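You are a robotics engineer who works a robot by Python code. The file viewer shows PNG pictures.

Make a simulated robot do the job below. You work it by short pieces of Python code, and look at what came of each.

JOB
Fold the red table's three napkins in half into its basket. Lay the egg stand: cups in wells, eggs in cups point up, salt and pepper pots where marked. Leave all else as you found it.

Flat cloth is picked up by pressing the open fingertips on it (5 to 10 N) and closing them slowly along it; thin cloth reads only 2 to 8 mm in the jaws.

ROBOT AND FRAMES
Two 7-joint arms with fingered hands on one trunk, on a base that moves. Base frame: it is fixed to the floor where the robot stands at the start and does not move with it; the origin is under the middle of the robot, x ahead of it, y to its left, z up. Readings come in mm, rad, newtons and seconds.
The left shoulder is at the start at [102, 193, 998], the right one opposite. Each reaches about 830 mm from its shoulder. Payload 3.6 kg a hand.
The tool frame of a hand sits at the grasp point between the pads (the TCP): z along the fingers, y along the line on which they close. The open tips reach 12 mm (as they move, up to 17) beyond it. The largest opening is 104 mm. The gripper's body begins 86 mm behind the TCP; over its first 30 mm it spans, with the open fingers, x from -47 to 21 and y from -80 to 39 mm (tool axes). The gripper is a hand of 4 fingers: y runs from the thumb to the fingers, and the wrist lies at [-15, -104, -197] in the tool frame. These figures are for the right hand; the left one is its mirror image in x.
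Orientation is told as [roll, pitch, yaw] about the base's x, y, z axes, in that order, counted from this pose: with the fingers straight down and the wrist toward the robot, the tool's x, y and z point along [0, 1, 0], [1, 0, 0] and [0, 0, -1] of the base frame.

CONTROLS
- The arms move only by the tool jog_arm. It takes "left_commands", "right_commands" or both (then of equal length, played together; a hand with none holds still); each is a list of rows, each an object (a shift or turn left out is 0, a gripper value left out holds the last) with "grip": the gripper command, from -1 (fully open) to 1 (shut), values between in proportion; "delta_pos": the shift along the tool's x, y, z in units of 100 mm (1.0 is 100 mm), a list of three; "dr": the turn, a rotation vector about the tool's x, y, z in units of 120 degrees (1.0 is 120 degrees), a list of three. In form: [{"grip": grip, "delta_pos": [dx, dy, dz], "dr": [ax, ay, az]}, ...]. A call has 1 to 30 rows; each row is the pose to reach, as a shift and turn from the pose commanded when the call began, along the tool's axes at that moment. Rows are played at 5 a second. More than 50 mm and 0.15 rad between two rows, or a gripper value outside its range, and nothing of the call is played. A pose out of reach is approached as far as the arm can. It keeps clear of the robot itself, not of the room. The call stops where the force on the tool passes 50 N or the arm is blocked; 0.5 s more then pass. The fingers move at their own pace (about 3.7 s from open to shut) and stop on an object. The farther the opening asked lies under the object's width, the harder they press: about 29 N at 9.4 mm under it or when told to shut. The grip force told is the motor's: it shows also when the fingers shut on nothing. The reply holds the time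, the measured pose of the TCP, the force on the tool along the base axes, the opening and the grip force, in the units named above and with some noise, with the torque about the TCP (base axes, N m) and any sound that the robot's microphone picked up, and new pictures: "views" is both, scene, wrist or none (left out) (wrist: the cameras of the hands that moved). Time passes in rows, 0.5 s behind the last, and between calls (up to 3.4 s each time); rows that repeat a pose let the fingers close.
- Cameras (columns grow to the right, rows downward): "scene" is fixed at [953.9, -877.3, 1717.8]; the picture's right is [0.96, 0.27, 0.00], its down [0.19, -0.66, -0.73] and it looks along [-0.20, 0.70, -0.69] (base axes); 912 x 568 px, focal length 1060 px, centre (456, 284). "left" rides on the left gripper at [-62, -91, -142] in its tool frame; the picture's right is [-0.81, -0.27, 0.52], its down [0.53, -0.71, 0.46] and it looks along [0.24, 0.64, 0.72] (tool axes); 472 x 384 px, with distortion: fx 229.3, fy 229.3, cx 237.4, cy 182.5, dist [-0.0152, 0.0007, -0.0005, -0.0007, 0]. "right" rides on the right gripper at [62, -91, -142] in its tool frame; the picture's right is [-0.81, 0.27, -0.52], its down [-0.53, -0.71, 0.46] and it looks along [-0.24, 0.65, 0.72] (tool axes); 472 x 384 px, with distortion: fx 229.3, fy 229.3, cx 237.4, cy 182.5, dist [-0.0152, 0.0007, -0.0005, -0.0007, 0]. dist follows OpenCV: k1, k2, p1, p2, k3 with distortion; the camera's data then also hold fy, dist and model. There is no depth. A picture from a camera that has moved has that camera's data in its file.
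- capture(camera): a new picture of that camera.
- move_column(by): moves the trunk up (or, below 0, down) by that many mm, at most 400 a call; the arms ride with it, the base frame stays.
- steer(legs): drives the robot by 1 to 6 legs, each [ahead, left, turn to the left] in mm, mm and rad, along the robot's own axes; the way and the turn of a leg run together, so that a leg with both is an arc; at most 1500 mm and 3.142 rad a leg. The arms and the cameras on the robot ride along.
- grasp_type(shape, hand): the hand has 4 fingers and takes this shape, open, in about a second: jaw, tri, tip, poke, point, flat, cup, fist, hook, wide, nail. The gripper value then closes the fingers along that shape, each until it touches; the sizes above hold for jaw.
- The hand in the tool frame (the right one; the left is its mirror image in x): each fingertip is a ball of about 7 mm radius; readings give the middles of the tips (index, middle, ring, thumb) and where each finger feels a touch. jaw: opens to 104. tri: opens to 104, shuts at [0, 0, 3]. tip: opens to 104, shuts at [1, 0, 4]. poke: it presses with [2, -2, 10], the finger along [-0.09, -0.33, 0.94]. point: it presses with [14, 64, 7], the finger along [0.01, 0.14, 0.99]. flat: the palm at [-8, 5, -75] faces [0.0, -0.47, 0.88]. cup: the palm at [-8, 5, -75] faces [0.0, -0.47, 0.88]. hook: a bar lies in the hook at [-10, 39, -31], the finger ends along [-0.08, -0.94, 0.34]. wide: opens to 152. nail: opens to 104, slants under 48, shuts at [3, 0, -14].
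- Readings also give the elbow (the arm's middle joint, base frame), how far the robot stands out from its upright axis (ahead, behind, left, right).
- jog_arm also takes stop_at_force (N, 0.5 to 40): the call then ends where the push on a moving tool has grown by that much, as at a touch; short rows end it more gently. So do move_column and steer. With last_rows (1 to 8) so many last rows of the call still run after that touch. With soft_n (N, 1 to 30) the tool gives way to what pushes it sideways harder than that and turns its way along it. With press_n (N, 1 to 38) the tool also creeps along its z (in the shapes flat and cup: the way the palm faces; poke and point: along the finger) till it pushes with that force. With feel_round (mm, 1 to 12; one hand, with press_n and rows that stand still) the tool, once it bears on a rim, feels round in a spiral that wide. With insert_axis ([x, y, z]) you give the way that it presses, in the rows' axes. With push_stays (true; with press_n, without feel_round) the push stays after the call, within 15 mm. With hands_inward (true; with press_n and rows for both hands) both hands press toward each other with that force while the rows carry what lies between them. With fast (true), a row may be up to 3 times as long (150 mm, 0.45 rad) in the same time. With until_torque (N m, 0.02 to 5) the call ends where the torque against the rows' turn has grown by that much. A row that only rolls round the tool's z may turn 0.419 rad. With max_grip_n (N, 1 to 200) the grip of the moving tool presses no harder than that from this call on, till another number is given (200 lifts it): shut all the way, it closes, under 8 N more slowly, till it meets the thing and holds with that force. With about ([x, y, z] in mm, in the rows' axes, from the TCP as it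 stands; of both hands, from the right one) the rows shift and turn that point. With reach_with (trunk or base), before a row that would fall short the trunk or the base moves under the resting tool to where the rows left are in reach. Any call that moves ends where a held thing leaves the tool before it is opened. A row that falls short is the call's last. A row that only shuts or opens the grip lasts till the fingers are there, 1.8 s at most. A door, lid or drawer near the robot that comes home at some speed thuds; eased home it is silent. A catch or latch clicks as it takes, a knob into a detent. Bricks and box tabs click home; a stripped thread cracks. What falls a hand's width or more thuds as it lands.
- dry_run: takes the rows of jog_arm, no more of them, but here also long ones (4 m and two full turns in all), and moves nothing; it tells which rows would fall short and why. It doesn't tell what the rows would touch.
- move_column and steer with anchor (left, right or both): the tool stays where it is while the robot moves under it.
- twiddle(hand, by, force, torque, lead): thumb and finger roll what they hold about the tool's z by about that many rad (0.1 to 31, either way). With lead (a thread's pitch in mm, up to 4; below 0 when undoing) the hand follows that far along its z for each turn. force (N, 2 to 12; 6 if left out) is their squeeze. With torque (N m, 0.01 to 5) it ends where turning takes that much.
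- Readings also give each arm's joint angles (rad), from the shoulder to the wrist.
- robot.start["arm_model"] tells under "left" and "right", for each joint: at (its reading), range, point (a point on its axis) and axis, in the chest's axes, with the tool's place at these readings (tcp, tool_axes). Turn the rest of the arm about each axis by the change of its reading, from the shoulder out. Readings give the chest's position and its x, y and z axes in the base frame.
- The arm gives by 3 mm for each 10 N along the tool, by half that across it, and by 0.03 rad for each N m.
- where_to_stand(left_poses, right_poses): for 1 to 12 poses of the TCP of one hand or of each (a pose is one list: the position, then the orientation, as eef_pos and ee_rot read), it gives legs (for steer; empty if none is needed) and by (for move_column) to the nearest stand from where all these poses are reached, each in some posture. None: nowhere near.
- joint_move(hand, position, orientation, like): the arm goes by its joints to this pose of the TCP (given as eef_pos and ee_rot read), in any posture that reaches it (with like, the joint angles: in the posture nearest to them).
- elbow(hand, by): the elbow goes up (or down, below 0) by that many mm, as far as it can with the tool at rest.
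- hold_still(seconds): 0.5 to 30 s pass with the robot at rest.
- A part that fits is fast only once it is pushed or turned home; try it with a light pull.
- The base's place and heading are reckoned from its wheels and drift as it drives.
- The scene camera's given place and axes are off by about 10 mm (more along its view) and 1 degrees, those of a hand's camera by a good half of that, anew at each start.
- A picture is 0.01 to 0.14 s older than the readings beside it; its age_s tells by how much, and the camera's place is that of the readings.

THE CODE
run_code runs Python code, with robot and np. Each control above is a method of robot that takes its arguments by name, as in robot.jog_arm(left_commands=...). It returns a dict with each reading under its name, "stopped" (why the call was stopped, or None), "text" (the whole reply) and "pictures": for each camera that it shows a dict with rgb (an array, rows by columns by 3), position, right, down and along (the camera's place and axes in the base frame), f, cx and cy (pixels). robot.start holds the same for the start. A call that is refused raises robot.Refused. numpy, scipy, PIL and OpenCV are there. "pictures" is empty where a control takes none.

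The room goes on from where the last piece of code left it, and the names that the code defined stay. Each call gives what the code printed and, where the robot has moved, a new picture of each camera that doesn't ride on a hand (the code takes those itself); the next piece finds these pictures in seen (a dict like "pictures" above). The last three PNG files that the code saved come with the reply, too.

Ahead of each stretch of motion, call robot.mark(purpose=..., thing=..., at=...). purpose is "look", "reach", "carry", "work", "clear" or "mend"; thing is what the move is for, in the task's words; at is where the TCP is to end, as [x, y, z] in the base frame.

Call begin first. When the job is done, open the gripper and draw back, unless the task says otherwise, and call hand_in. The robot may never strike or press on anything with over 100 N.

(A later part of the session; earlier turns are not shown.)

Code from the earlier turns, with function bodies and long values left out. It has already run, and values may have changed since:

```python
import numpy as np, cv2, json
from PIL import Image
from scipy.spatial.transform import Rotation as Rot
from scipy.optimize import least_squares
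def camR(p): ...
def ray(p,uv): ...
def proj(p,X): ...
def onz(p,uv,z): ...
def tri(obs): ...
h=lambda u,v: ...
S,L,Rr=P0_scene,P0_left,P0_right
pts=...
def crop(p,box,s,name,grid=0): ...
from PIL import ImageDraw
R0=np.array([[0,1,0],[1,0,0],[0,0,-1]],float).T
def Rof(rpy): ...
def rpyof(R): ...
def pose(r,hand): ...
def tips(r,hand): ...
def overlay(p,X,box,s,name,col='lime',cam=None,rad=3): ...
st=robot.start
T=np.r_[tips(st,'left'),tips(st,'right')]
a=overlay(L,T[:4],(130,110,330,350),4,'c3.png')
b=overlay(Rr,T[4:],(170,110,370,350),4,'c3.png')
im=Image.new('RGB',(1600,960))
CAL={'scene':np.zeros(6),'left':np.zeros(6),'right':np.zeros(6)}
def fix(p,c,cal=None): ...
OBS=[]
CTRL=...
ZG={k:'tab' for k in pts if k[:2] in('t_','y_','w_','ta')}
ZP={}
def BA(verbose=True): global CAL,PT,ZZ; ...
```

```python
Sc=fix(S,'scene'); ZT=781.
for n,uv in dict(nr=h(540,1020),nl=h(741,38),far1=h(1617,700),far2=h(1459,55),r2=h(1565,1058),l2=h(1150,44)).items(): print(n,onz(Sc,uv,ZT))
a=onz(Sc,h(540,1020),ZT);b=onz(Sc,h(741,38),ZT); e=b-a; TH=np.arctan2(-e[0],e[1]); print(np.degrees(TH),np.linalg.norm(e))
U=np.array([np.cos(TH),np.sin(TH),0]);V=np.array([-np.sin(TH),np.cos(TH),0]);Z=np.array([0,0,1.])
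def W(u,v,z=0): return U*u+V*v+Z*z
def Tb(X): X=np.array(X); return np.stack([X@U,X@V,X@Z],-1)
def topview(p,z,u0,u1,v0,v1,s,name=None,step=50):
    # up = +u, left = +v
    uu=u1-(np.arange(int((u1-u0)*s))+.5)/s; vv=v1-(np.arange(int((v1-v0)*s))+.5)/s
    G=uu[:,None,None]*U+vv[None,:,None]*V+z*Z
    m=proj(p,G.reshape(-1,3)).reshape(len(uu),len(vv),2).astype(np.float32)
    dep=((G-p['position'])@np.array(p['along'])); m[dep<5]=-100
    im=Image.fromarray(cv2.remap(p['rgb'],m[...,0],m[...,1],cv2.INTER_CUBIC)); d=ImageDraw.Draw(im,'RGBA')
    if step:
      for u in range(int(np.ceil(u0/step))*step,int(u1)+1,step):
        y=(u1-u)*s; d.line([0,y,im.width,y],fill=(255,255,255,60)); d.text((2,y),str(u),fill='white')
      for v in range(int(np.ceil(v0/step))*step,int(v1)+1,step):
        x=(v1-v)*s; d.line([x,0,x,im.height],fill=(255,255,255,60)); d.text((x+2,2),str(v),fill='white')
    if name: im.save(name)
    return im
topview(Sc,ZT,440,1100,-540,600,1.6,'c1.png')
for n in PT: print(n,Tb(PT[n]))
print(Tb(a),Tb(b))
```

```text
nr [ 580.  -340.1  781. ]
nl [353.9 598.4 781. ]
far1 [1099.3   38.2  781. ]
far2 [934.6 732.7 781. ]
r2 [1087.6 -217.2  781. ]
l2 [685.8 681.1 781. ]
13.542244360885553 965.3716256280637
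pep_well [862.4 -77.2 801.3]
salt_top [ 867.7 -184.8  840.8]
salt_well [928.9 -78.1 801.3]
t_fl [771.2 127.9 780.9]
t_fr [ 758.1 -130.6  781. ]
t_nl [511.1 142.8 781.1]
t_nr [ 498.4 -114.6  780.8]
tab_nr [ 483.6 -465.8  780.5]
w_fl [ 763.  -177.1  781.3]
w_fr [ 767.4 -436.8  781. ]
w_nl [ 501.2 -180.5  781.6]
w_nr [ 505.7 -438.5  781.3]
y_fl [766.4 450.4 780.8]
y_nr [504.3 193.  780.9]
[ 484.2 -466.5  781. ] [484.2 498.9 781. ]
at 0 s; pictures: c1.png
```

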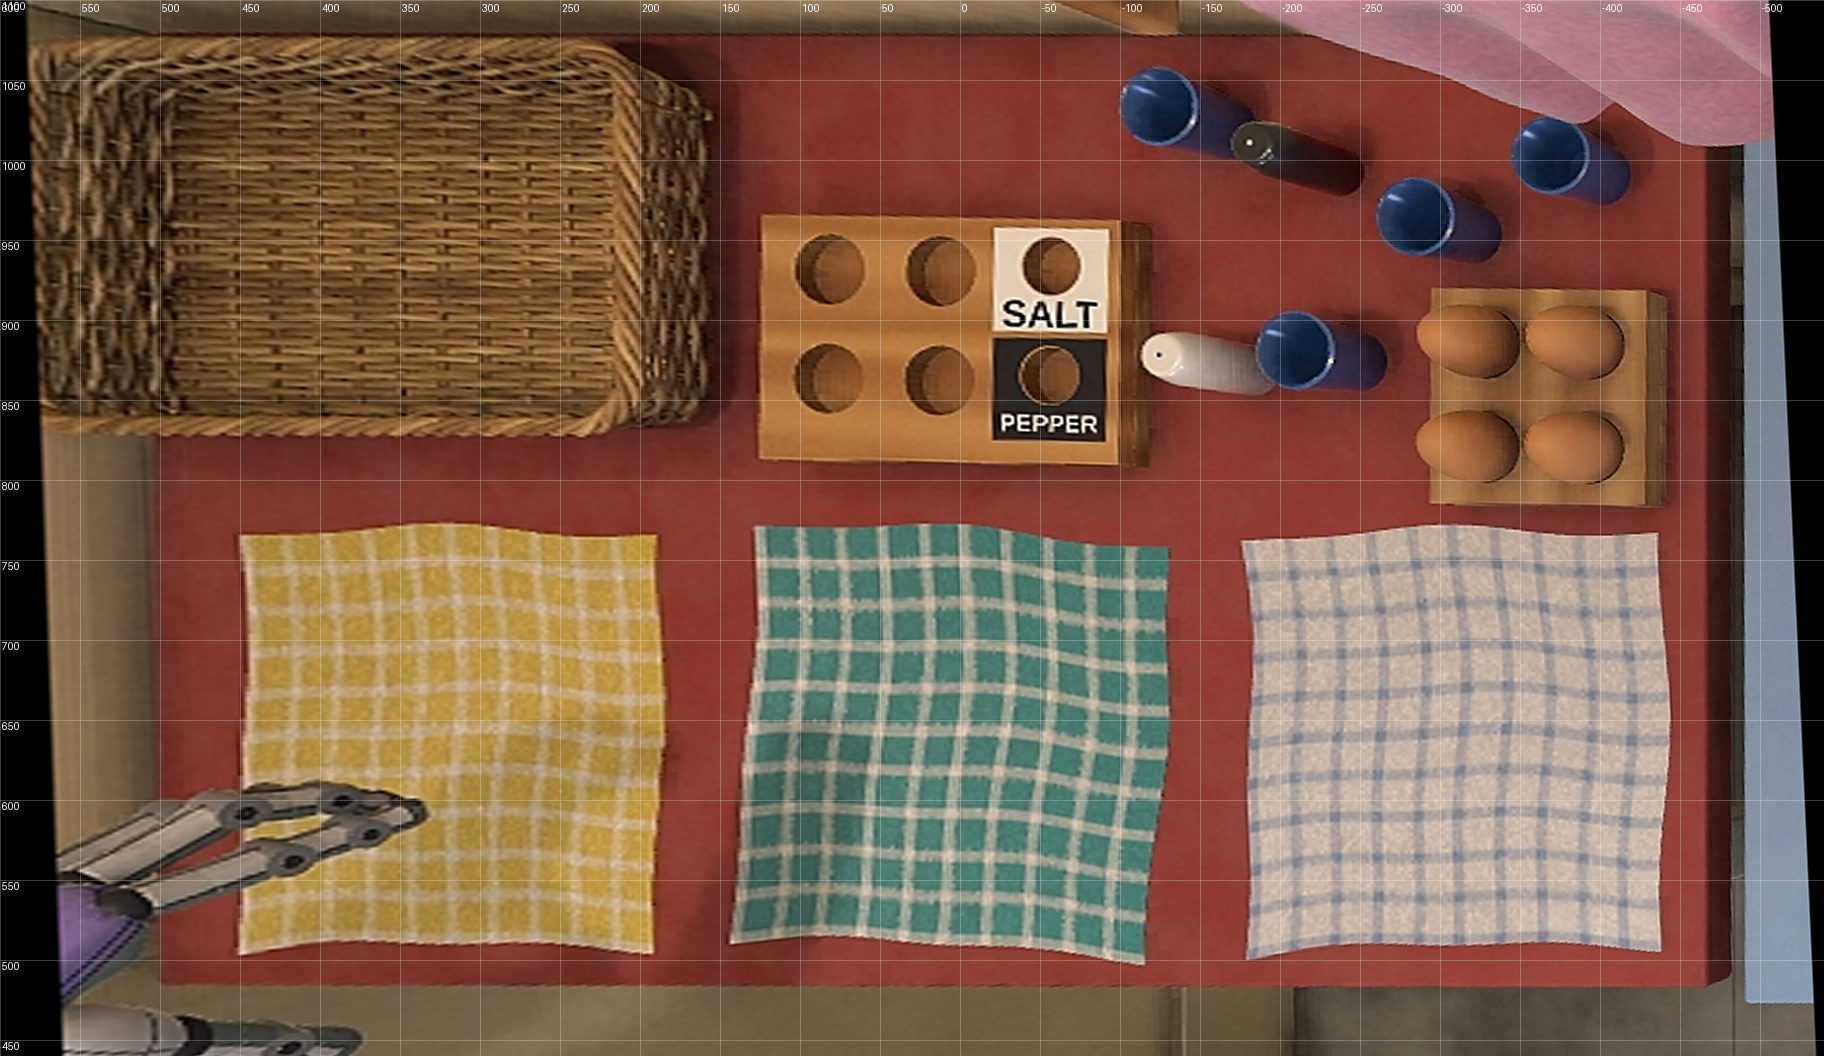

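```python
Lc=fix(L,'left');Rc=fix(Rr,'right')
print('skirting',Tb(onz(Sc,h(610,656),0)),Tb(onz(Sc,h(240,650),0)),Tb(onz(Sc,h(25,645),0)))
# wall corner line
for uv in [h(1463,5),h(1457,50)]:
    o,d=ray(Sc,uv); 
    for uu in (1080,1090,1100): print('corner',Tb(o+d*(uu-o@U)/(d@U)))
print('table leg',Tb(onz(Rc,h(285,540),0)),'blue leg',Tb(onz(Rc,h(356,556),0)))
# basket rim at some heights
for z in (830,840,850):
    print(z,[Tb(onz(Sc,(560+x/6,y/6),z)).round().tolist() for x,y in [(115,60),(145,690),(260,775),(1030,780),(1120,700),(965,50),(860,3),(200,3)]])
print('floor',[Tb(onz(Sc,(560+x/6,y/6),785)).round().tolist() for x,y in [(160,165),(880,172),(990,680),(230,895),(1000,905),(165,830)]])
crop(S,(300,0,760,120),4,'c1.png')
crop(Rr,(300,0,472,150),6,'c2.png')
crop(S,(0,0,340,568),2,'c3.png')
print(st['text'])
```

```text
skirting [286.3 510.7   0. ] [-126.3  502.5    0. ] [-368.8  499.9    0. ]
corner [1080.   512.7  815.9]
corner [1090.   556.   791.4]
corner [1100.   599.2  766.9]
corner [1080.   503.1  779.9]
corner [1090.   546.1  754.4]
corner [1100.   589.1  728.9]
table leg [ 534.6 -386.2    0. ] blue leg [ 529.  -556.8    0. ]
830 [[828.0, 455.0, 830.0], [826.0, 169.0, 830.0], [851.0, 137.0, 830.0], [1029.0, 142.0, 830.0], [1054.0, 174.0, 830.0], [1055.0, 468.0, 830.0], [1030.0, 492.0, 830.0], [852.0, 486.0, 830.0]]
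840 [[827.0, 438.0, 840.0], [825.0, 155.0, 840.0], [850.0, 123.0, 840.0], [1025.0, 128.0, 840.0], [1050.0, 160.0, 840.0], [1051.0, 451.0, 840.0], [1026.0, 474.0, 840.0], [851.0, 468.0, 840.0]]
850 [[826.0, 420.0, 850.0], [824.0, 141.0, 850.0], [848.0, 109.0, 850.0], [1021.0, 114.0, 850.0], [1046.0, 146.0, 850.0], [1047.0, 433.0, 850.0], [1023.0, 456.0, 850.0], [849.0, 450.0, 850.0]]
floor [[845.0, 478.0, 785.0], [1041.0, 481.0, 785.0], [1040.0, 244.0, 785.0], [849.0, 150.0, 785.0], [1031.0, 153.0, 785.0], [835.0, 175.0, 785.0]]
time: 0.0
left_eef_pos: [528.7, 203.8, 975.9]
left_ee_rot: [0.0, 0.003, 0.0]
left_ft_force: [0.0, 0.0, 0.0]
left_wrist_torque: [0.0, 0.0, 0.0]
left_opening: 103.7
left_finger_force: 0.1
left_shape: jaw
left_fingertips: [[-6.3, 58.2, 2.4], [11.4, 58.4, 3.3], [27.6, 59.7, -0.2], [-0.3, -59.5, 1.5]]
left_joint angles: [2.391, 0.988, -1.15, 2.023, 1.339, -1.688, 0.965]
left_elbow: [291.0, 438.0, 1040.0]
right_eef_pos: [433.5, -204.5, 1021.2]
right_ee_rot: [0.0, 0.0, 0.0]
right_ft_force: [0.0, 0.0, 0.0]
right_wrist_torque: [0.0, 0.0, 0.0]
right_opening: 103.7
right_finger_force: 0.1
right_shape: jaw
right_fingertips: [[5.7, 58.5, 2.9], [-10.6, 58.5, 3.7], [-28.1, 59.2, -0.5], [0.1, -59.0, 2.3]]
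right_joint angles: [2.683, 1.105, -1.199, 2.229, -1.522, 1.778, -2.03]
right_elbow: [245.0, -459.0, 1079.0]
trunk travel left (down, up): [-226.0, 311.0]
robot x, y, heading: [-3.1, -2.2, -0.001]
stands out: [600.0, 290.0, 510.0, 530.0]
chest position: [85.9, 0.0, 1010.3]
chest axes: [[0.7876, 0.0, -0.6162], [0.0, 1.0, 0.0], [0.6162, 0.0, 0.7876]]
at 0 s; pictures: c1.png, c2.png, c3.png
```

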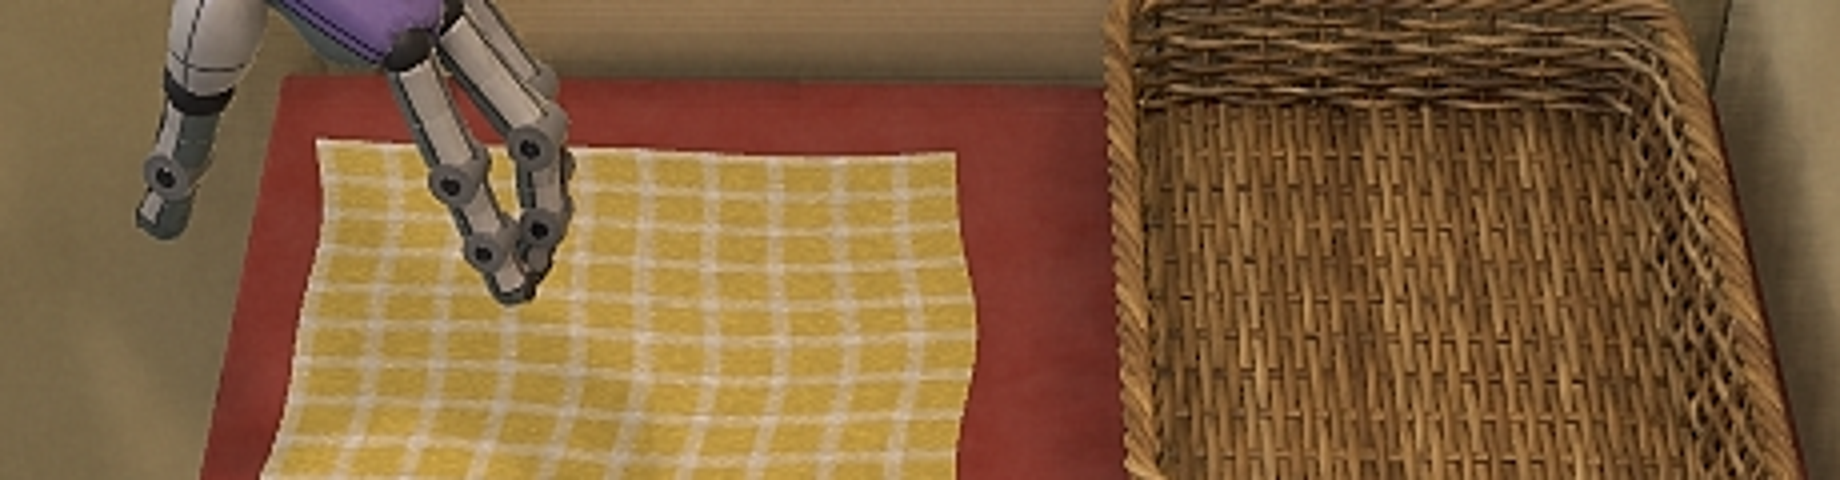

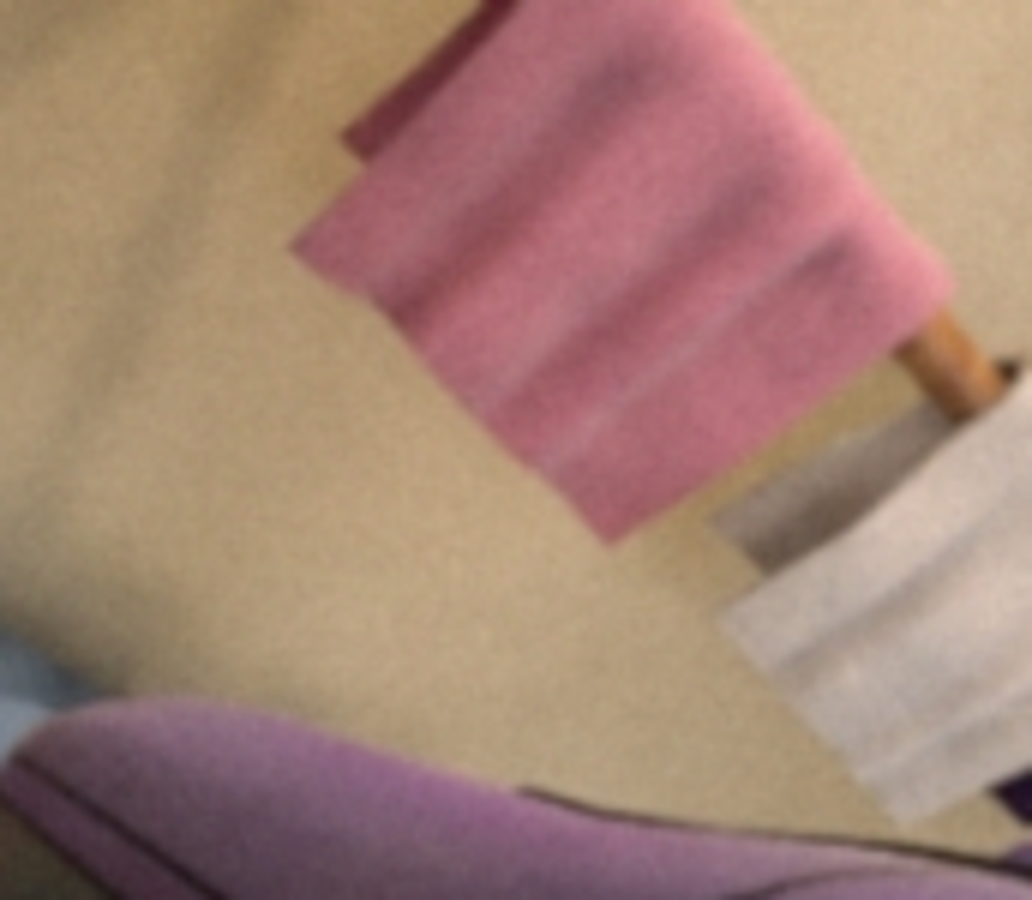

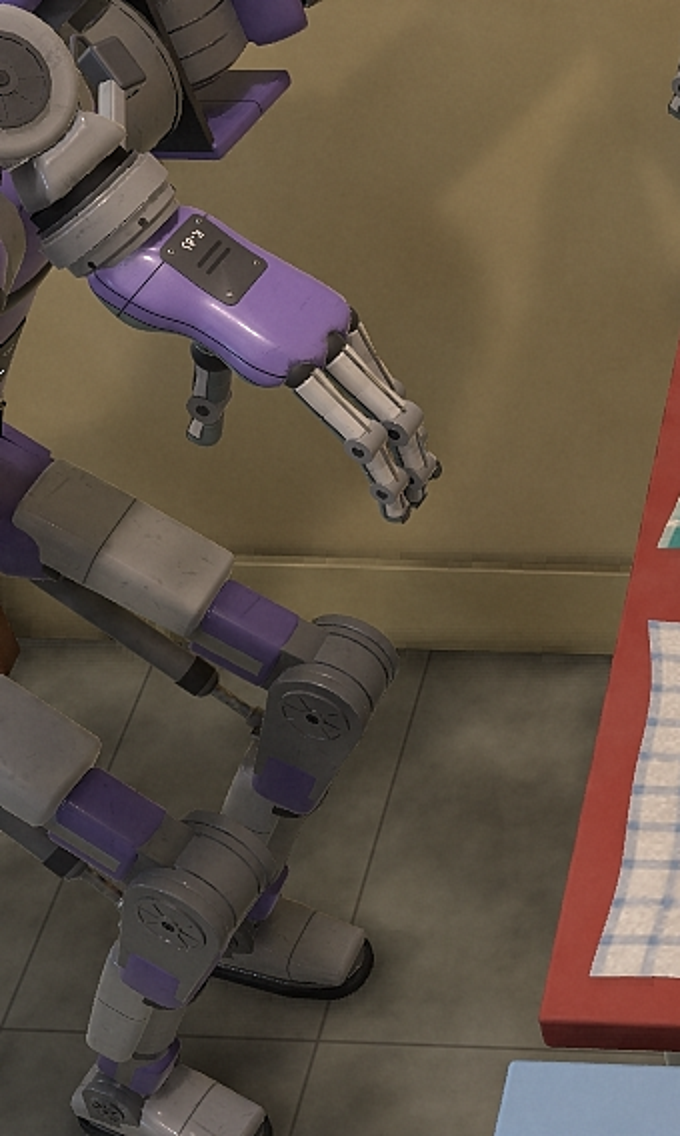

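```python
def ony(p,uv,y):
    o,d=ray(p,uv); return o+d*(y-o[1])/d[1]
for n,uv,y in [('Lknee',h(315,718),70),('Lknee front',h(398,660),130),('Rknee',h(168,927),-160),('Ltoe',h(372,965),110),('Rtoe',h(268,1125),-110),('Lhip',h(30,480),110),('plate',h(290,75),80),('plate',h(290,75),0),('plate2',h(215,155),-80)]:
    print(n,ony(Sc,uv,y))
print(proj(Sc,[st['left_elbow'],st['right_elbow'],st['chest position']])*2)
AM=st['arm_model']
def fk(hand,q):
    m=AM[hand]; R=np.eye(3); t=np.zeros(3); P=[];A=[]
    for i in range(7):
        a=np.array(m['axis'][i]);a=a/np.linalg.norm(a); p=np.array(m['point'][i])
        P.append(R@p+t);A.append(R@a)
        Ri=Rot.from_rotvec(a*(q[i]-m['at'][i])).as_matrix()
        t=R@(p-Ri@p)+t; R=R@Ri
    return R@np.array(m['tcp'])+t, R@np.array(m['tool_axes']).T, np.array(P),np.array(A)
def chest(r): return np.array(r['chest position'],float),np.array(r['chest axes'],float).T
c,Rc_=chest(st)
for hd in('left','right'):
    p,R,P,A=fk(hd,st[hd+'_joint angles']); print(c+Rc_@p,(Rc_@R).round(2).tolist(),(P@Rc_.T+c))
def PZ(u,v,z,yaw=0,pitch=0,roll=0): return list(W(u,v,z))+list(rpyof(Rt(yaw,pitch,roll)))
def Rt(yaw=0,pitch=0,roll=0): return Rof([np.radians(roll),np.radians(pitch),TH+np.radians(yaw)])
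for nm,lp,rp in [('basket',[PZ(990,405,800),PZ(880,405,960)],[PZ(990,225,800),PZ(880,225,960)]),
  ('teal',[PZ(637,95,785),PZ(637,95,960)],[PZ(637,-85,785),PZ(637,-85,960)]),
  ('yellow+basket',[PZ(637,410,785),PZ(637,410,960),PZ(990,405,800)],[PZ(637,230,785),PZ(637,230,960),PZ(990,225,800)]),
  ('teal+basket',[PZ(637,95,785),PZ(637,95,960),PZ(990,405,800)],[PZ(637,-85,785),PZ(637,-85,960),PZ(990,225,800)])]:
    r=robot.where_to_stand(left_poses=lp,right_poses=rp); print(nm,r['text'])
```

```text
Lknee [156.3  70.  435.2]
Lknee front [204.1 130.  455.6]
Rknee [ 166.4 -160.   462.8]
Ltoe [ 99.9 110.   15.6]
Rtoe [ 128.  -110.    93.8]
Lhip [-74.6 110.  600.8]
plate [ 272.6   80.  1038.4]
plate [ 329.1   -0.  1095. ]
plate2 [ 328.6  -80.  1094.7]
[[ 556.3 -185.4]
 [-424.8  656.5]
 [ -46.3  139.8]]
[528.1 203.6 975.6] [[0.0, 1.0, -0.0], [1.0, -0.0, -0.0], [-0.0, -0.0, -1.0]] [[ 101.7  124.6  998. ]
 [ 101.7  192.6  998. ]
 [ 152.5  270.8 1006. ]
 [ 291.4  438.4 1039.9]
 [ 349.7  378.6 1088.7]
 [ 424.6  218.8 1173.3]
 [ 457.4  218.7 1129.3]]
[ 433.5 -204.5 1020.9] [[-0.0, 1.0, 0.0], [1.0, 0.0, -0.0], [-0.0, 0.0, -1.0]] [[ 101.7 -124.6  998. ]
 [ 101.7 -192.6  998. ]
 [ 139.5 -276.2 1016.2]
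 [ 245.2 -459.2 1078.8]
 [ 285.5 -391.4 1134.7]
 [ 328.9 -219.6 1218. ]
 [ 362.  -219.6 1174.2]]
basket legs: [[375.0, 225.0, 0.0], [0.0, 0.0, 0.262]]
by: 0.0
teal legs: [[75.0, 0.0, 0.0]]
by: 0.0
yellow+basket legs: [[375.0, 75.0, 0.0], [0.0, 0.0, 0.524]]
by: 100.0
teal+basket legs: None
by: None
at 0 s; pictures: scene
```

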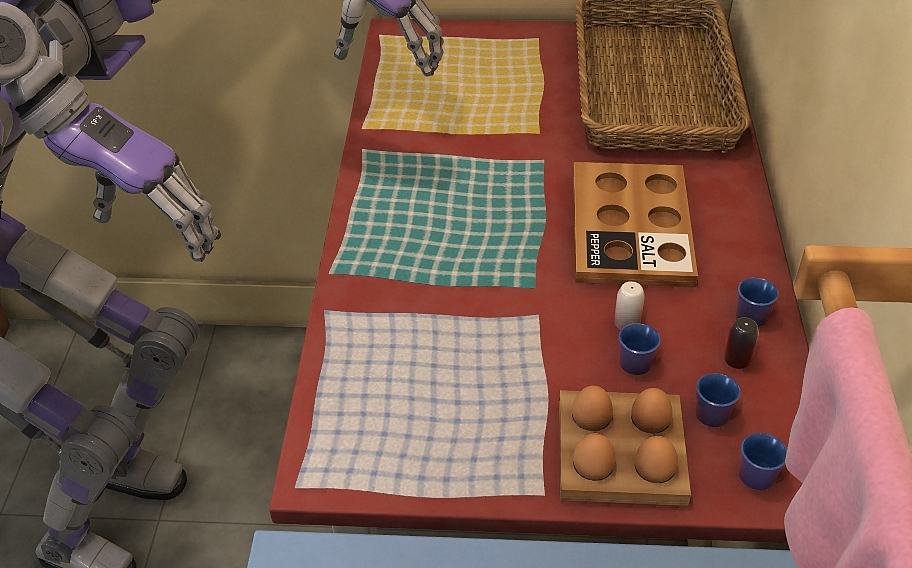

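```python
LAST=robot.start
def show(r,keys=('eef_pos','ft_force','opening','finger_force','elbow')):
    global LAST; LAST=r
    print('t',r['time'],'stopped',r['stopped'])
    for hd in('left','right'):
        if hd+'_eef_pos' not in r: continue
        p,R=pose(r,hd)
        e=Rot.from_matrix(R@Rt().T).as_rotvec()
        print(hd,'uvz',Tb(p),'rot',np.degrees(Tb(e)),'F',Tb(r[hd+'_ft_force']),'open',r[hd+'_opening'],'gf',r[hd+'_finger_force'],'elbow',Tb(r[hd+'_elbow']))
    b=r['robot x, y, heading']; print('base uv',Tb([b[0],b[1],0])[:2],'head',round(np.degrees(b[2]-TH),1),'chest',Tb(r['chest position']),'out',r['stands out'])
    known=('time','left_','right_','trunk travel','robot x','stands out','chest')
    for l in r['text'].split('\n'):
        if not l.startswith(known) or 'touch' in l: print('  >',l)
robot.mark(purpose='reach',thing='teal napkin',at=list(W(637,95,800)))
r=robot.move_column(by=140,anchor='both'); show(r); print(r['text'])
```

```text
t 2.8 stopped None
left uvz [561.6  74.3 975.1] rot [  0.    0.2 -13.4] F [ 0.1  0.6 -0.3] open 103.7 gf 0.0 elbow [ 354.   376.6 1125. ]
right uvz [ 373.7 -300.3 1020.6] rot [  0.    0.  -13.5] F [0.  0.1 0.4] open 103.7 gf 0.0 elbow [  89.8 -511.2 1163. ]
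base uv [-3.5 -1.4] head -13.6 chest [  57.8  -13.9 1142.1] out [600.0, 270.0, 520.0, 540.0]
time: 2.8
left_eef_pos: [528.6, 203.7, 975.1]
left_ee_rot: [0.0, 0.003, 0.002]
left_ft_force: [0.0, 0.6, -0.3]
left_wrist_torque: [-0.08, -0.02, -0.04]
left_opening: 103.7
left_finger_force: 0.0
left_shape: jaw
left_fingertips: [[-6.3, 58.2, 2.4], [11.4, 58.4, 3.3], [27.6, 59.7, -0.2], [-0.3, -59.5, 1.5]]
left_joint angles: [2.033, 1.051, -1.342, 2.093, 1.068, -1.4, 1.045]
left_elbow: [256.0, 449.0, 1125.0]
right_eef_pos: [433.6, -204.5, 1020.6]
right_ee_rot: [0.0, 0.0, 0.0]
right_ft_force: [0.0, 0.1, 0.4]
right_wrist_torque: [-0.02, 0.02, 0.0]
right_opening: 103.7
right_finger_force: 0.0
right_shape: jaw
right_fingertips: [[5.7, 58.5, 2.9], [-10.6, 58.5, 3.7], [-28.1, 59.2, -0.5], [0.1, -59.0, 2.3]]
right_joint angles: [2.311, 1.223, -1.433, 2.417, -1.88, 1.497, -1.946]
right_elbow: [207.0, -476.0, 1163.0]
trunk travel left (down, up): [-366.0, 171.0]
robot x, y, heading: [-3.1, -2.2, -0.001]
stands out: [600.0, 270.0, 520.0, 540.0]
chest position: [59.5, 0.0, 1142.1]
chest axes: [[0.8596, 0.0, -0.5109], [0.0, 1.0, 0.0], [0.5109, 0.0, 0.8596]]
at 3 s; pictures: scene
```

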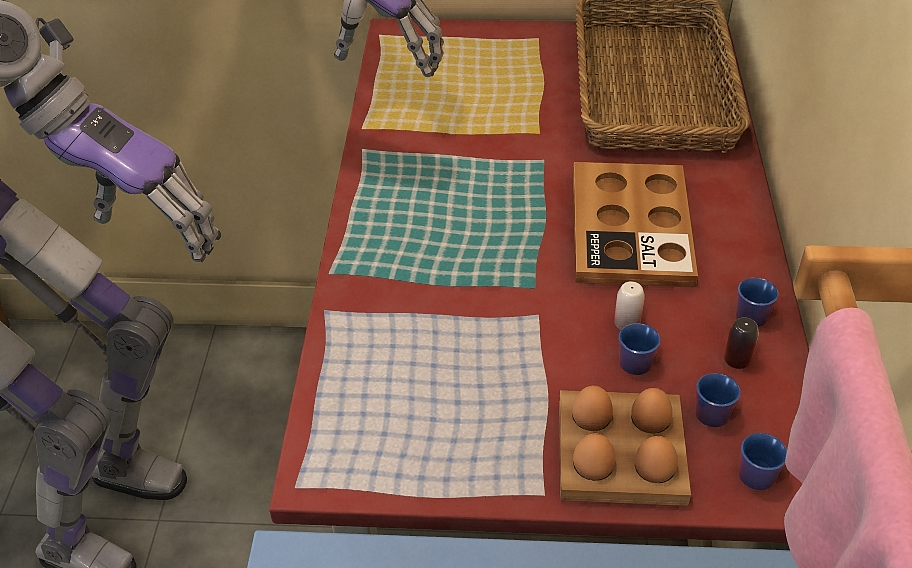

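```python
from scipy.interpolate import PchipInterpolator
from scipy.spatial.transform import RotationSpline, Slerp
def g_of(op): return float(np.clip(1-2*op/104.,-1,1))
GRIP={'left':-1.,'right':-1.}
def rows_of(hand,poses,base=None):
    p0,Ra=base or pose(LAST,hand); out=[]
    for p,R,g in poses:
        d={'delta_pos':[float(x) for x in Ra.T@(np.array(p)-p0)/100],'dr':[float(x) for x in Rot.from_matrix(Ra.T@R).as_rotvec()/np.radians(120)]}
        if g is not None: d['grip']=float(g)
        out.append(d)
    return out
def dense(hand,wps,base=None,N=400):
    # wps: list of (pos,R,grip); smooth curve through them, indexed by waypoint number
    p0,Ra=base or pose(LAST,hand)
    P=np.array([p0]+[w[0] for w in wps]); Rs=[Ra]+[w[1] for w in wps]
    G=[GRIP[hand]]
    for w in wps: G.append(G[-1] if w[2] is None else w[2])
    rv=np.array([Rot.from_matrix(Ra.T@R).as_rotvec() for R in Rs])
    return P,rv,np.array(G),Ra
def plan(way,step=35.,rstep=0.11,ease=True,nmin=1,base=None):
    # way: {hand:[(pos,R,grip),...]} same count for both hands
    D={hd:dense(hd,w,(base or {}).get(hd)) for hd,w in way.items()}
    seg=np.max([np.maximum(np.linalg.norm(np.diff(P,axis=0),axis=1)/step,np.linalg.norm(np.diff(rv,axis=0),axis=1)/rstep) for P,rv,G,Ra in D.values()],axis=0)
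    k=np.r_[0,np.cumsum(np.maximum(seg,1e-2))]; t=np.linspace(0,k[-1],600)
    F={}
    for hd,(P,rv,G,Ra) in D.items():
        A=np.c_[Tb(P),rv]
        F[hd]=(PchipInterpolator(k,A),lambda s,G=G:np.interp(s,k,G),Ra)
    ds=np.max([np.maximum(np.linalg.norm(np.diff(f(t)[:,:3],axis=0),axis=1)/step,np.linalg.norm(np.diff(f(t)[:,3:],axis=0),axis=1)/rstep) for f,_,_ in F.values()],axis=0)
    s=np.r_[0,np.cumsum(ds+1e-6)]
    n=max(nmin,int(np.ceil(s[-1]+(1.6 if ease else 0))))
    w=np.ones(n)
    if ease and n>=4: w[0]=.55; w[-1]=.3; w[-2]=.7
    ts=np.interp(np.cumsum(w)/w.sum()*s[-1],s,t)
    return {hd:[(W(*f(x)[:3]),Ra@Rot.from_rotvec(f(x)[3:]).as_matrix(),float(g(x))) for x in ts] for hd,(f,g,Ra) in F.items()}
def cmds(pl,base=None): return {hd+'_commands':rows_of(hd,p,(base or {}).get(hd)) for hd,p in pl.items()}
def dry(pl):
    r=robot.dry_run(**cmds(pl)); print('dry:',len(next(iter(pl.values()))),'rows',r['text'][:900]); return r
LOG=[]
def play(pl,base=None,quiet=False,**kw):
    global LAST
    r=robot.jog_arm(**cmds(pl,base),**kw); LOG.append(r)
    for hd,p in pl.items():
        if p[-1][2] is not None: GRIP[hd]=p[-1][2]
    if quiet and not r['stopped']: LAST=r
    else: show(r)
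    return r
def simik(hand,q,poses,c,Rch):
    # least joint motion along poses; returns joints and elbow positions
    q=np.array(q,float); out=[]; lim=np.array(AM[hand]['range'])
    for p,R,*_ in poses:
        pt=Rch.T@(p-c); Rtg=Rch.T@R
        for it in range(40):
            x,Rx,P,A=fk(hand,q)
            e=np.r_[(pt-x)/1000,Rot.from_matrix(Rtg@Rx.T).as_rotvec()*0.3]
            if np.linalg.norm(e)<2e-4: break
            J=np.r_[np.cross(A,(x-P)/1000).T,A.T*0.3]
            dq=J.T@np.linalg.solve(J@J.T+1e-4*np.eye(6),e); dq*=min(1,0.05/np.abs(dq).max())
            q=np.clip(q+dq,lim[:,0],lim[:,1])
        out.append((q.copy(),Tb(c+Rch@P[3]),np.linalg.norm(e)*1000))
    return out
def grab(c,n=1):
    ps=[robot.capture(camera=c)['pictures'][c] for i in range(n)]
    p=dict(ps[0]); p['rgb']=np.mean([q['rgb'] for q in ps],axis=0).round().astype(np.uint8); return p
S1=grab('scene',6); S1c=fix(S1,'scene')
topview(S1c,ZT+1,480,790,-150,160,4,'c1.png',step=20)
topview(S1c,ZT+1,480,790,165,475,4,'c2.png',step=20)
topview(S1c,ZT+1,480,790,-465,-155,4,'c3.png',step=20)
```

```text
at 3 s; pictures: c1.png, c2.png, c3.png
```

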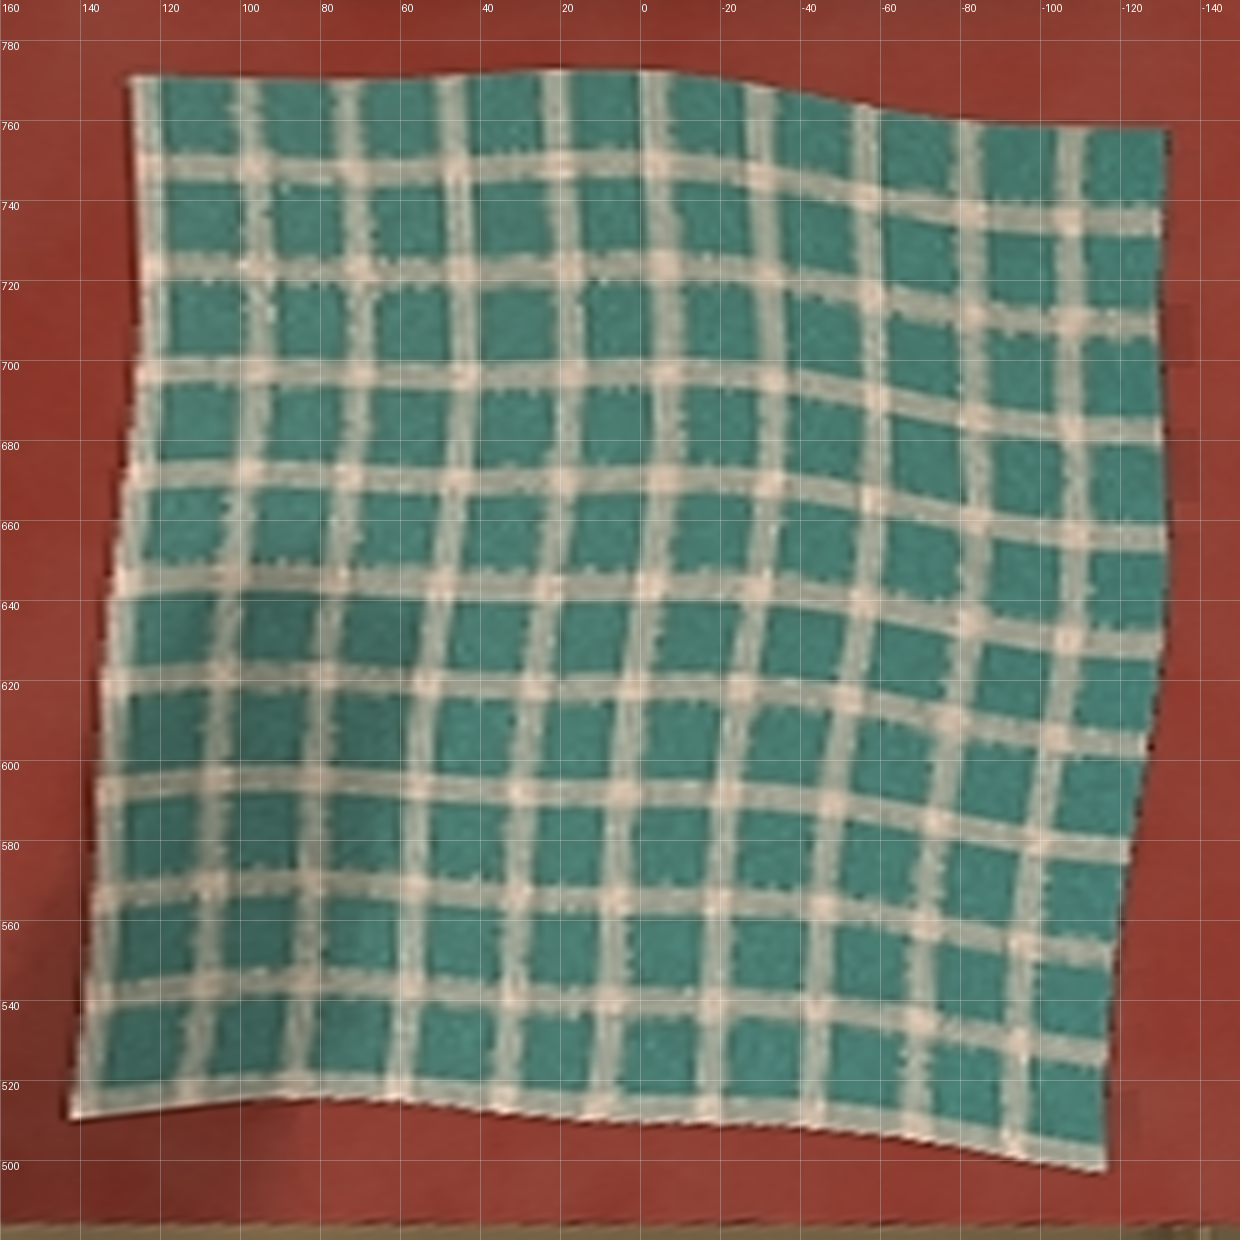

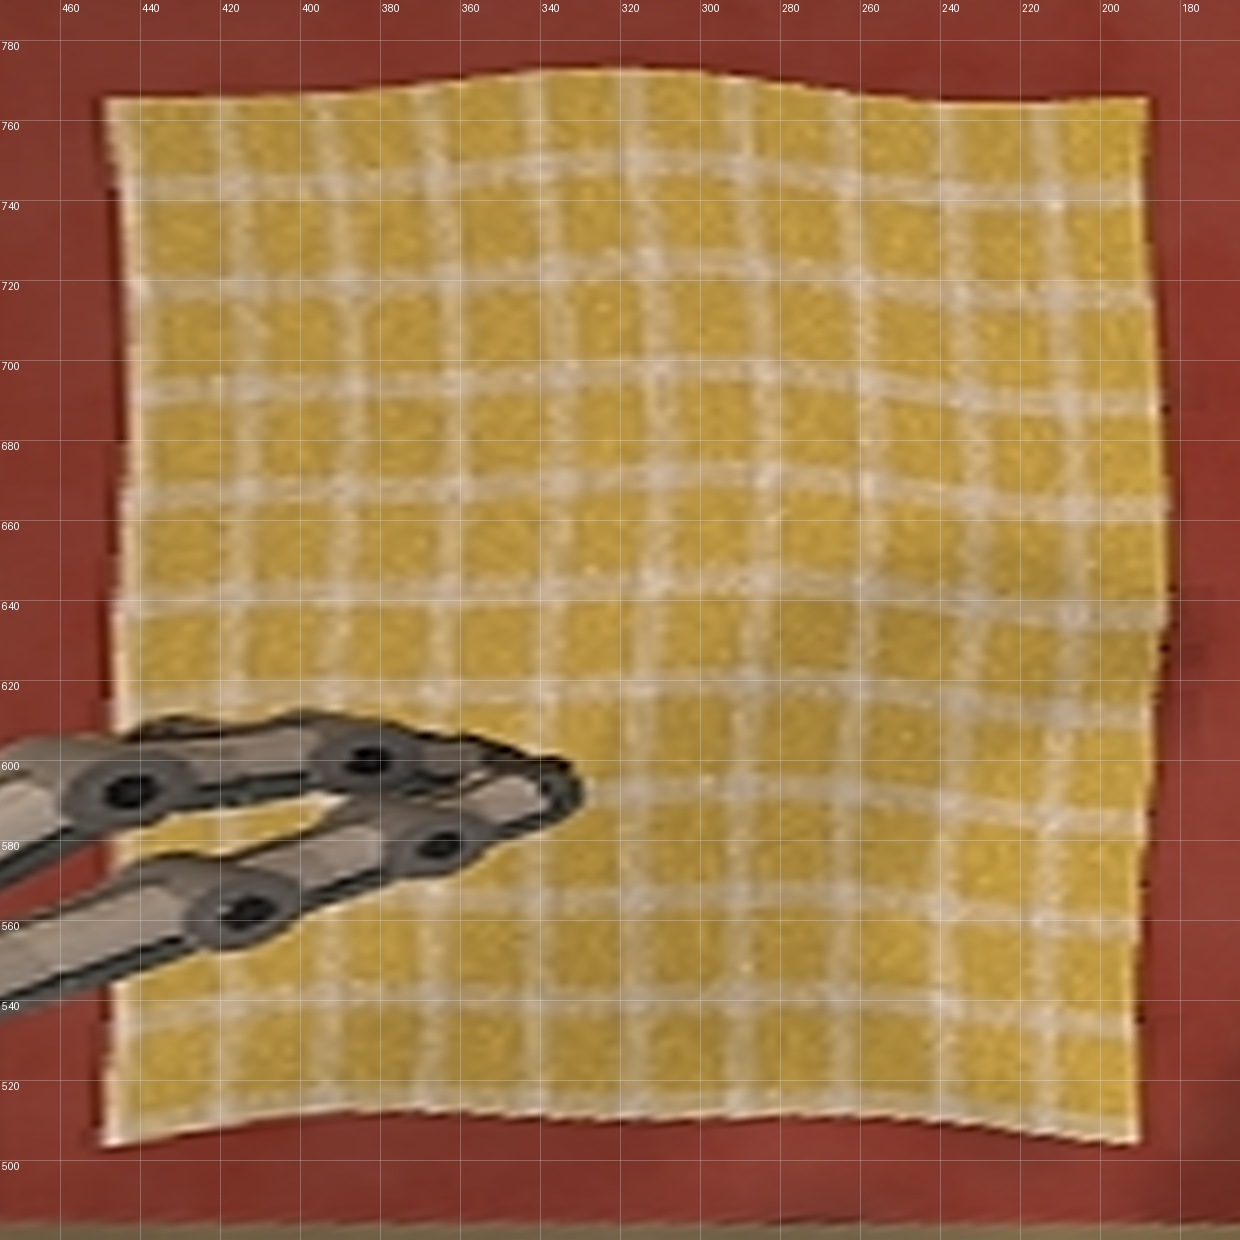

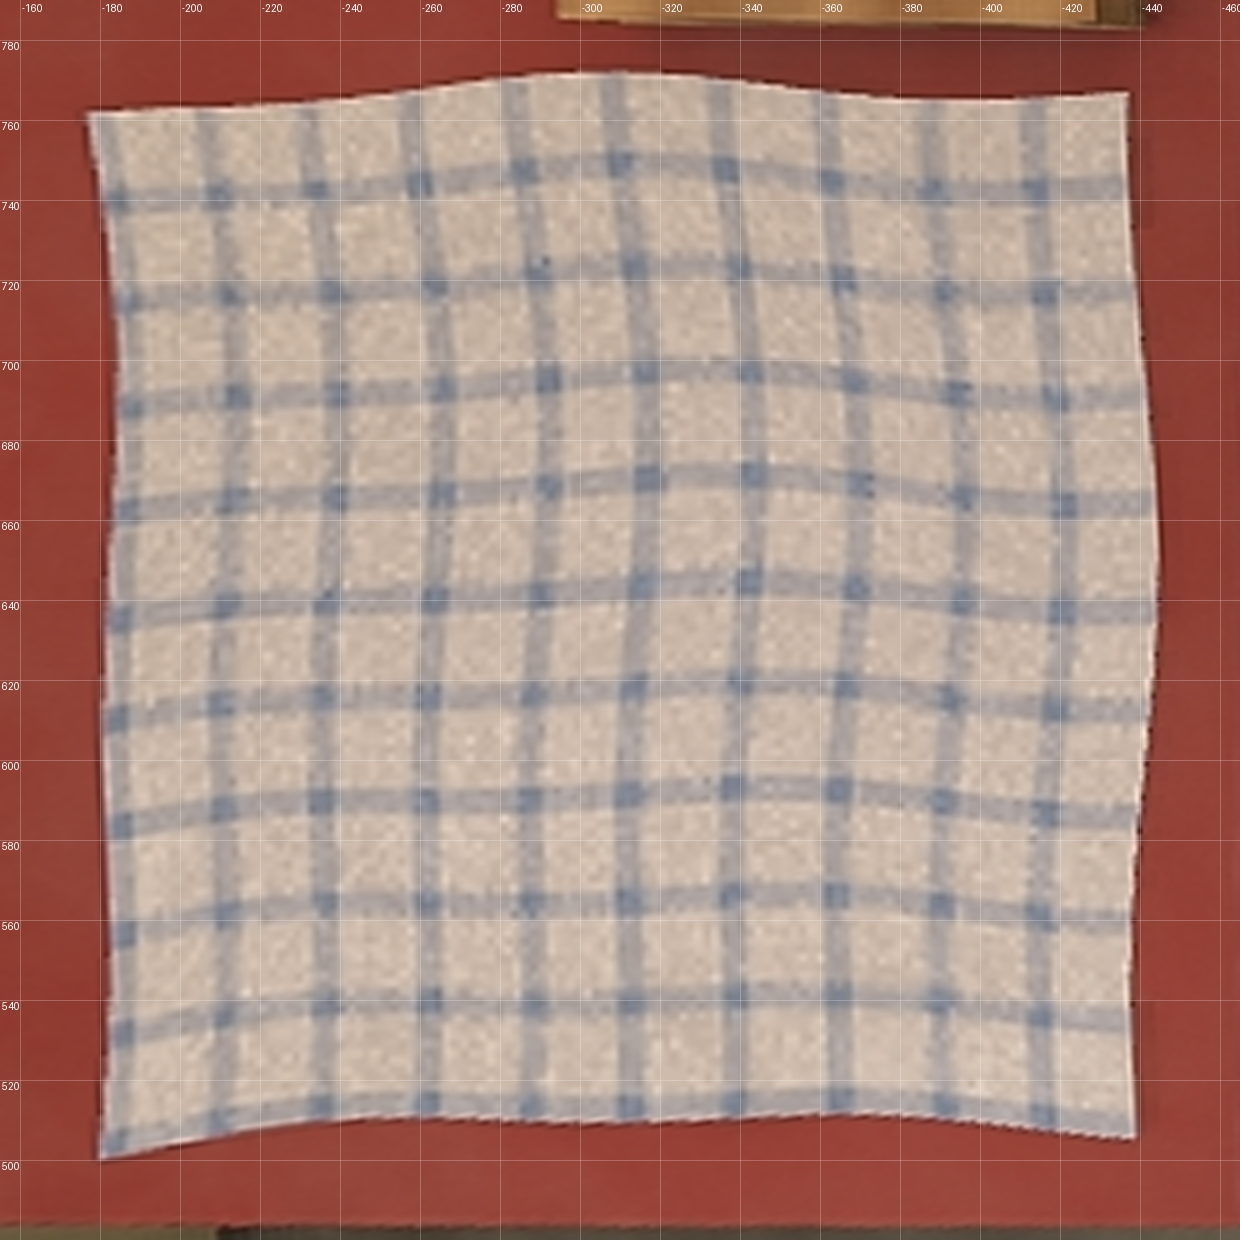

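```python
def pair(u,v,z,yaw=0,half=88,op=None,pitch=0):
    a=np.radians(yaw); du,dv=-np.sin(a)*half,np.cos(a)*half
    g=None if op is None else g_of(op)
    return {'left':(W(u+du,v+dv,z),Rt(yaw,pitch),g),'right':(W(u-du,v-dv,z),Rt(yaw,pitch),g)}
def both(*ps): return {hd:[p[hd] for p in ps] for hd in('left','right')}
def forecast(pl,every=3):
    c,Rch=chest(LAST)
    for hd in pl:
        o=simik(hd,LAST[hd+'_joint angles'],pl[hd],c,Rch)
        print(hd,'elbow',[x[1].round().astype(int).tolist() for x in o[::every]+[o[-1]]],'err',round(max(x[2] for x in o),1),'q',o[-1][0].round(2).tolist())
mid={'left':(W(620,90,900),Rt(-6),g_of(52)),'right':(W(585,-125,905),Rt(-6),g_of(52))}
pl=plan(both(mid,pair(635.5,6,825,-3.1,op=52)),step=38)
dry(pl);forecast(pl)
```

```text
dry: 13 rows every row is in reach
left fingertips at the last pose, as now bent (base frame): [[659.0, 246.0, 823.0], [657.0, 263.0, 822.0], [655.0, 279.0, 826.0], [543.0, 230.0, 824.0]]
right fingertips at the last pose, as now bent (base frame): [[688.0, 85.0, 823.0], [692.0, 68.0, 822.0], [695.0, 51.0, 826.0], [574.0, 57.0, 824.0]]
left elbow [[355, 376, 1125], [358, 373, 1120], [361, 367, 1108], [366, 358, 1089], [370, 347, 1067], [370, 347, 1067]] err 0.1 q [1.78, 0.92, -1.48, 1.73, 0.76, -1.12, 1.17]
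right elbow [[111, -506, 1165], [206, -462, 1163], [272, -404, 1142], [313, -337, 1107], [325, -293, 1075], [325, -293, 1075]] err 0.2 q [1.94, 0.14, -1.67, 1.25, -2.29, 1.06, -1.99]
at 3 s; pictures: scene
```

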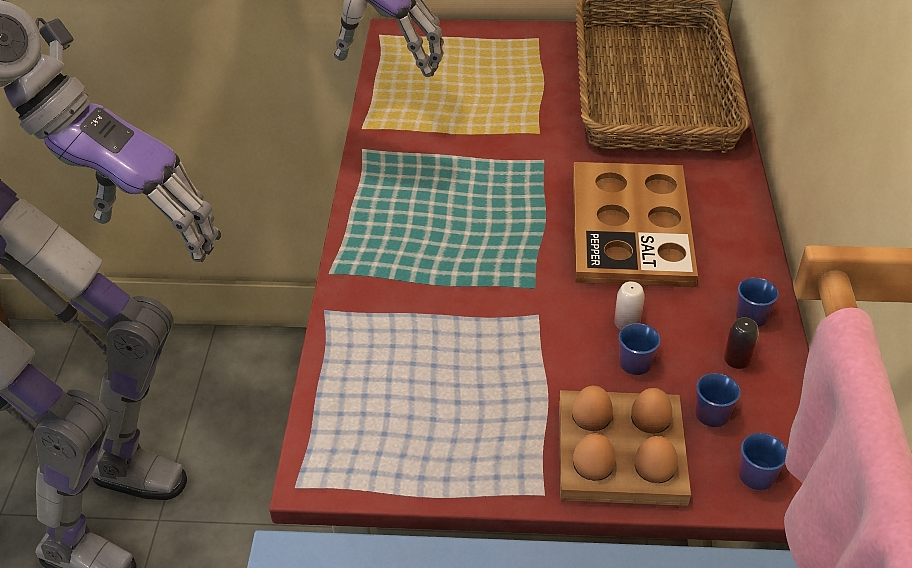

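```python
pl=plan(both(mid,pair(635.5,6,812,-3.1,op=52)),step=38)
robot.mark(purpose='reach',thing='teal napkin',at=list(W(640,94,797)))
r=play(pl,views='wrist')
print(r['left_fingertips'],r['right_fingertips'])
def up(p,s,name):
    im=Image.fromarray(p['rgb']); im.resize((im.width*s,im.height*s),Image.BICUBIC).save(name)
L2=grab('left',4);R2=grab('right',4);S2=grab('scene',3); r2=r
up(L2,3,'c1.png');up(R2,3,'c2.png')
overlay(S2,np.r_[tips(r,'left'),tips(r,'right')],(330,100,530,290),6,'c3.png',cam=fix(S2,'scene'))
```

```text
t 5.8 stopped None
left uvz [640.4  93.5 812.7] rot [ 0.   0.3 -3.3] F [ 0.3 -0.1  0. ] open 51.6 gf 0.0 elbow [ 370.1  344.9 1062. ]
right uvz [630.5 -82.2 812.9] rot [-0.2  0.2 -3.2] F [-0.2 -0.1  0.4] open 51.8 gf 0.1 elbow [ 324.1 -290.  1069. ]
base uv [-3.5 -1.4] head -13.6 chest [  57.7  -14.  1142.7] out [700.0, 270.0, 490.0, 270.0]
  > left joints allow a turn about the tool's z of: [2.094, -2.094]
  > right joints allow a turn about the tool's z of: [1.047, -0.524]
[[-5.7, 32.5, 3.9], [11.7, 33.1, 4.2], [27.0, 34.3, 0.1], [0.2, -34.0, 3.1]] [[6.7, 32.1, 3.8], [-11.0, 33.3, 4.2], [-27.4, 32.8, 0.6], [-0.3, -34.3, 3.1]]
at 6 s; pictures: scene, c1.png, c2.png, c3.png
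```

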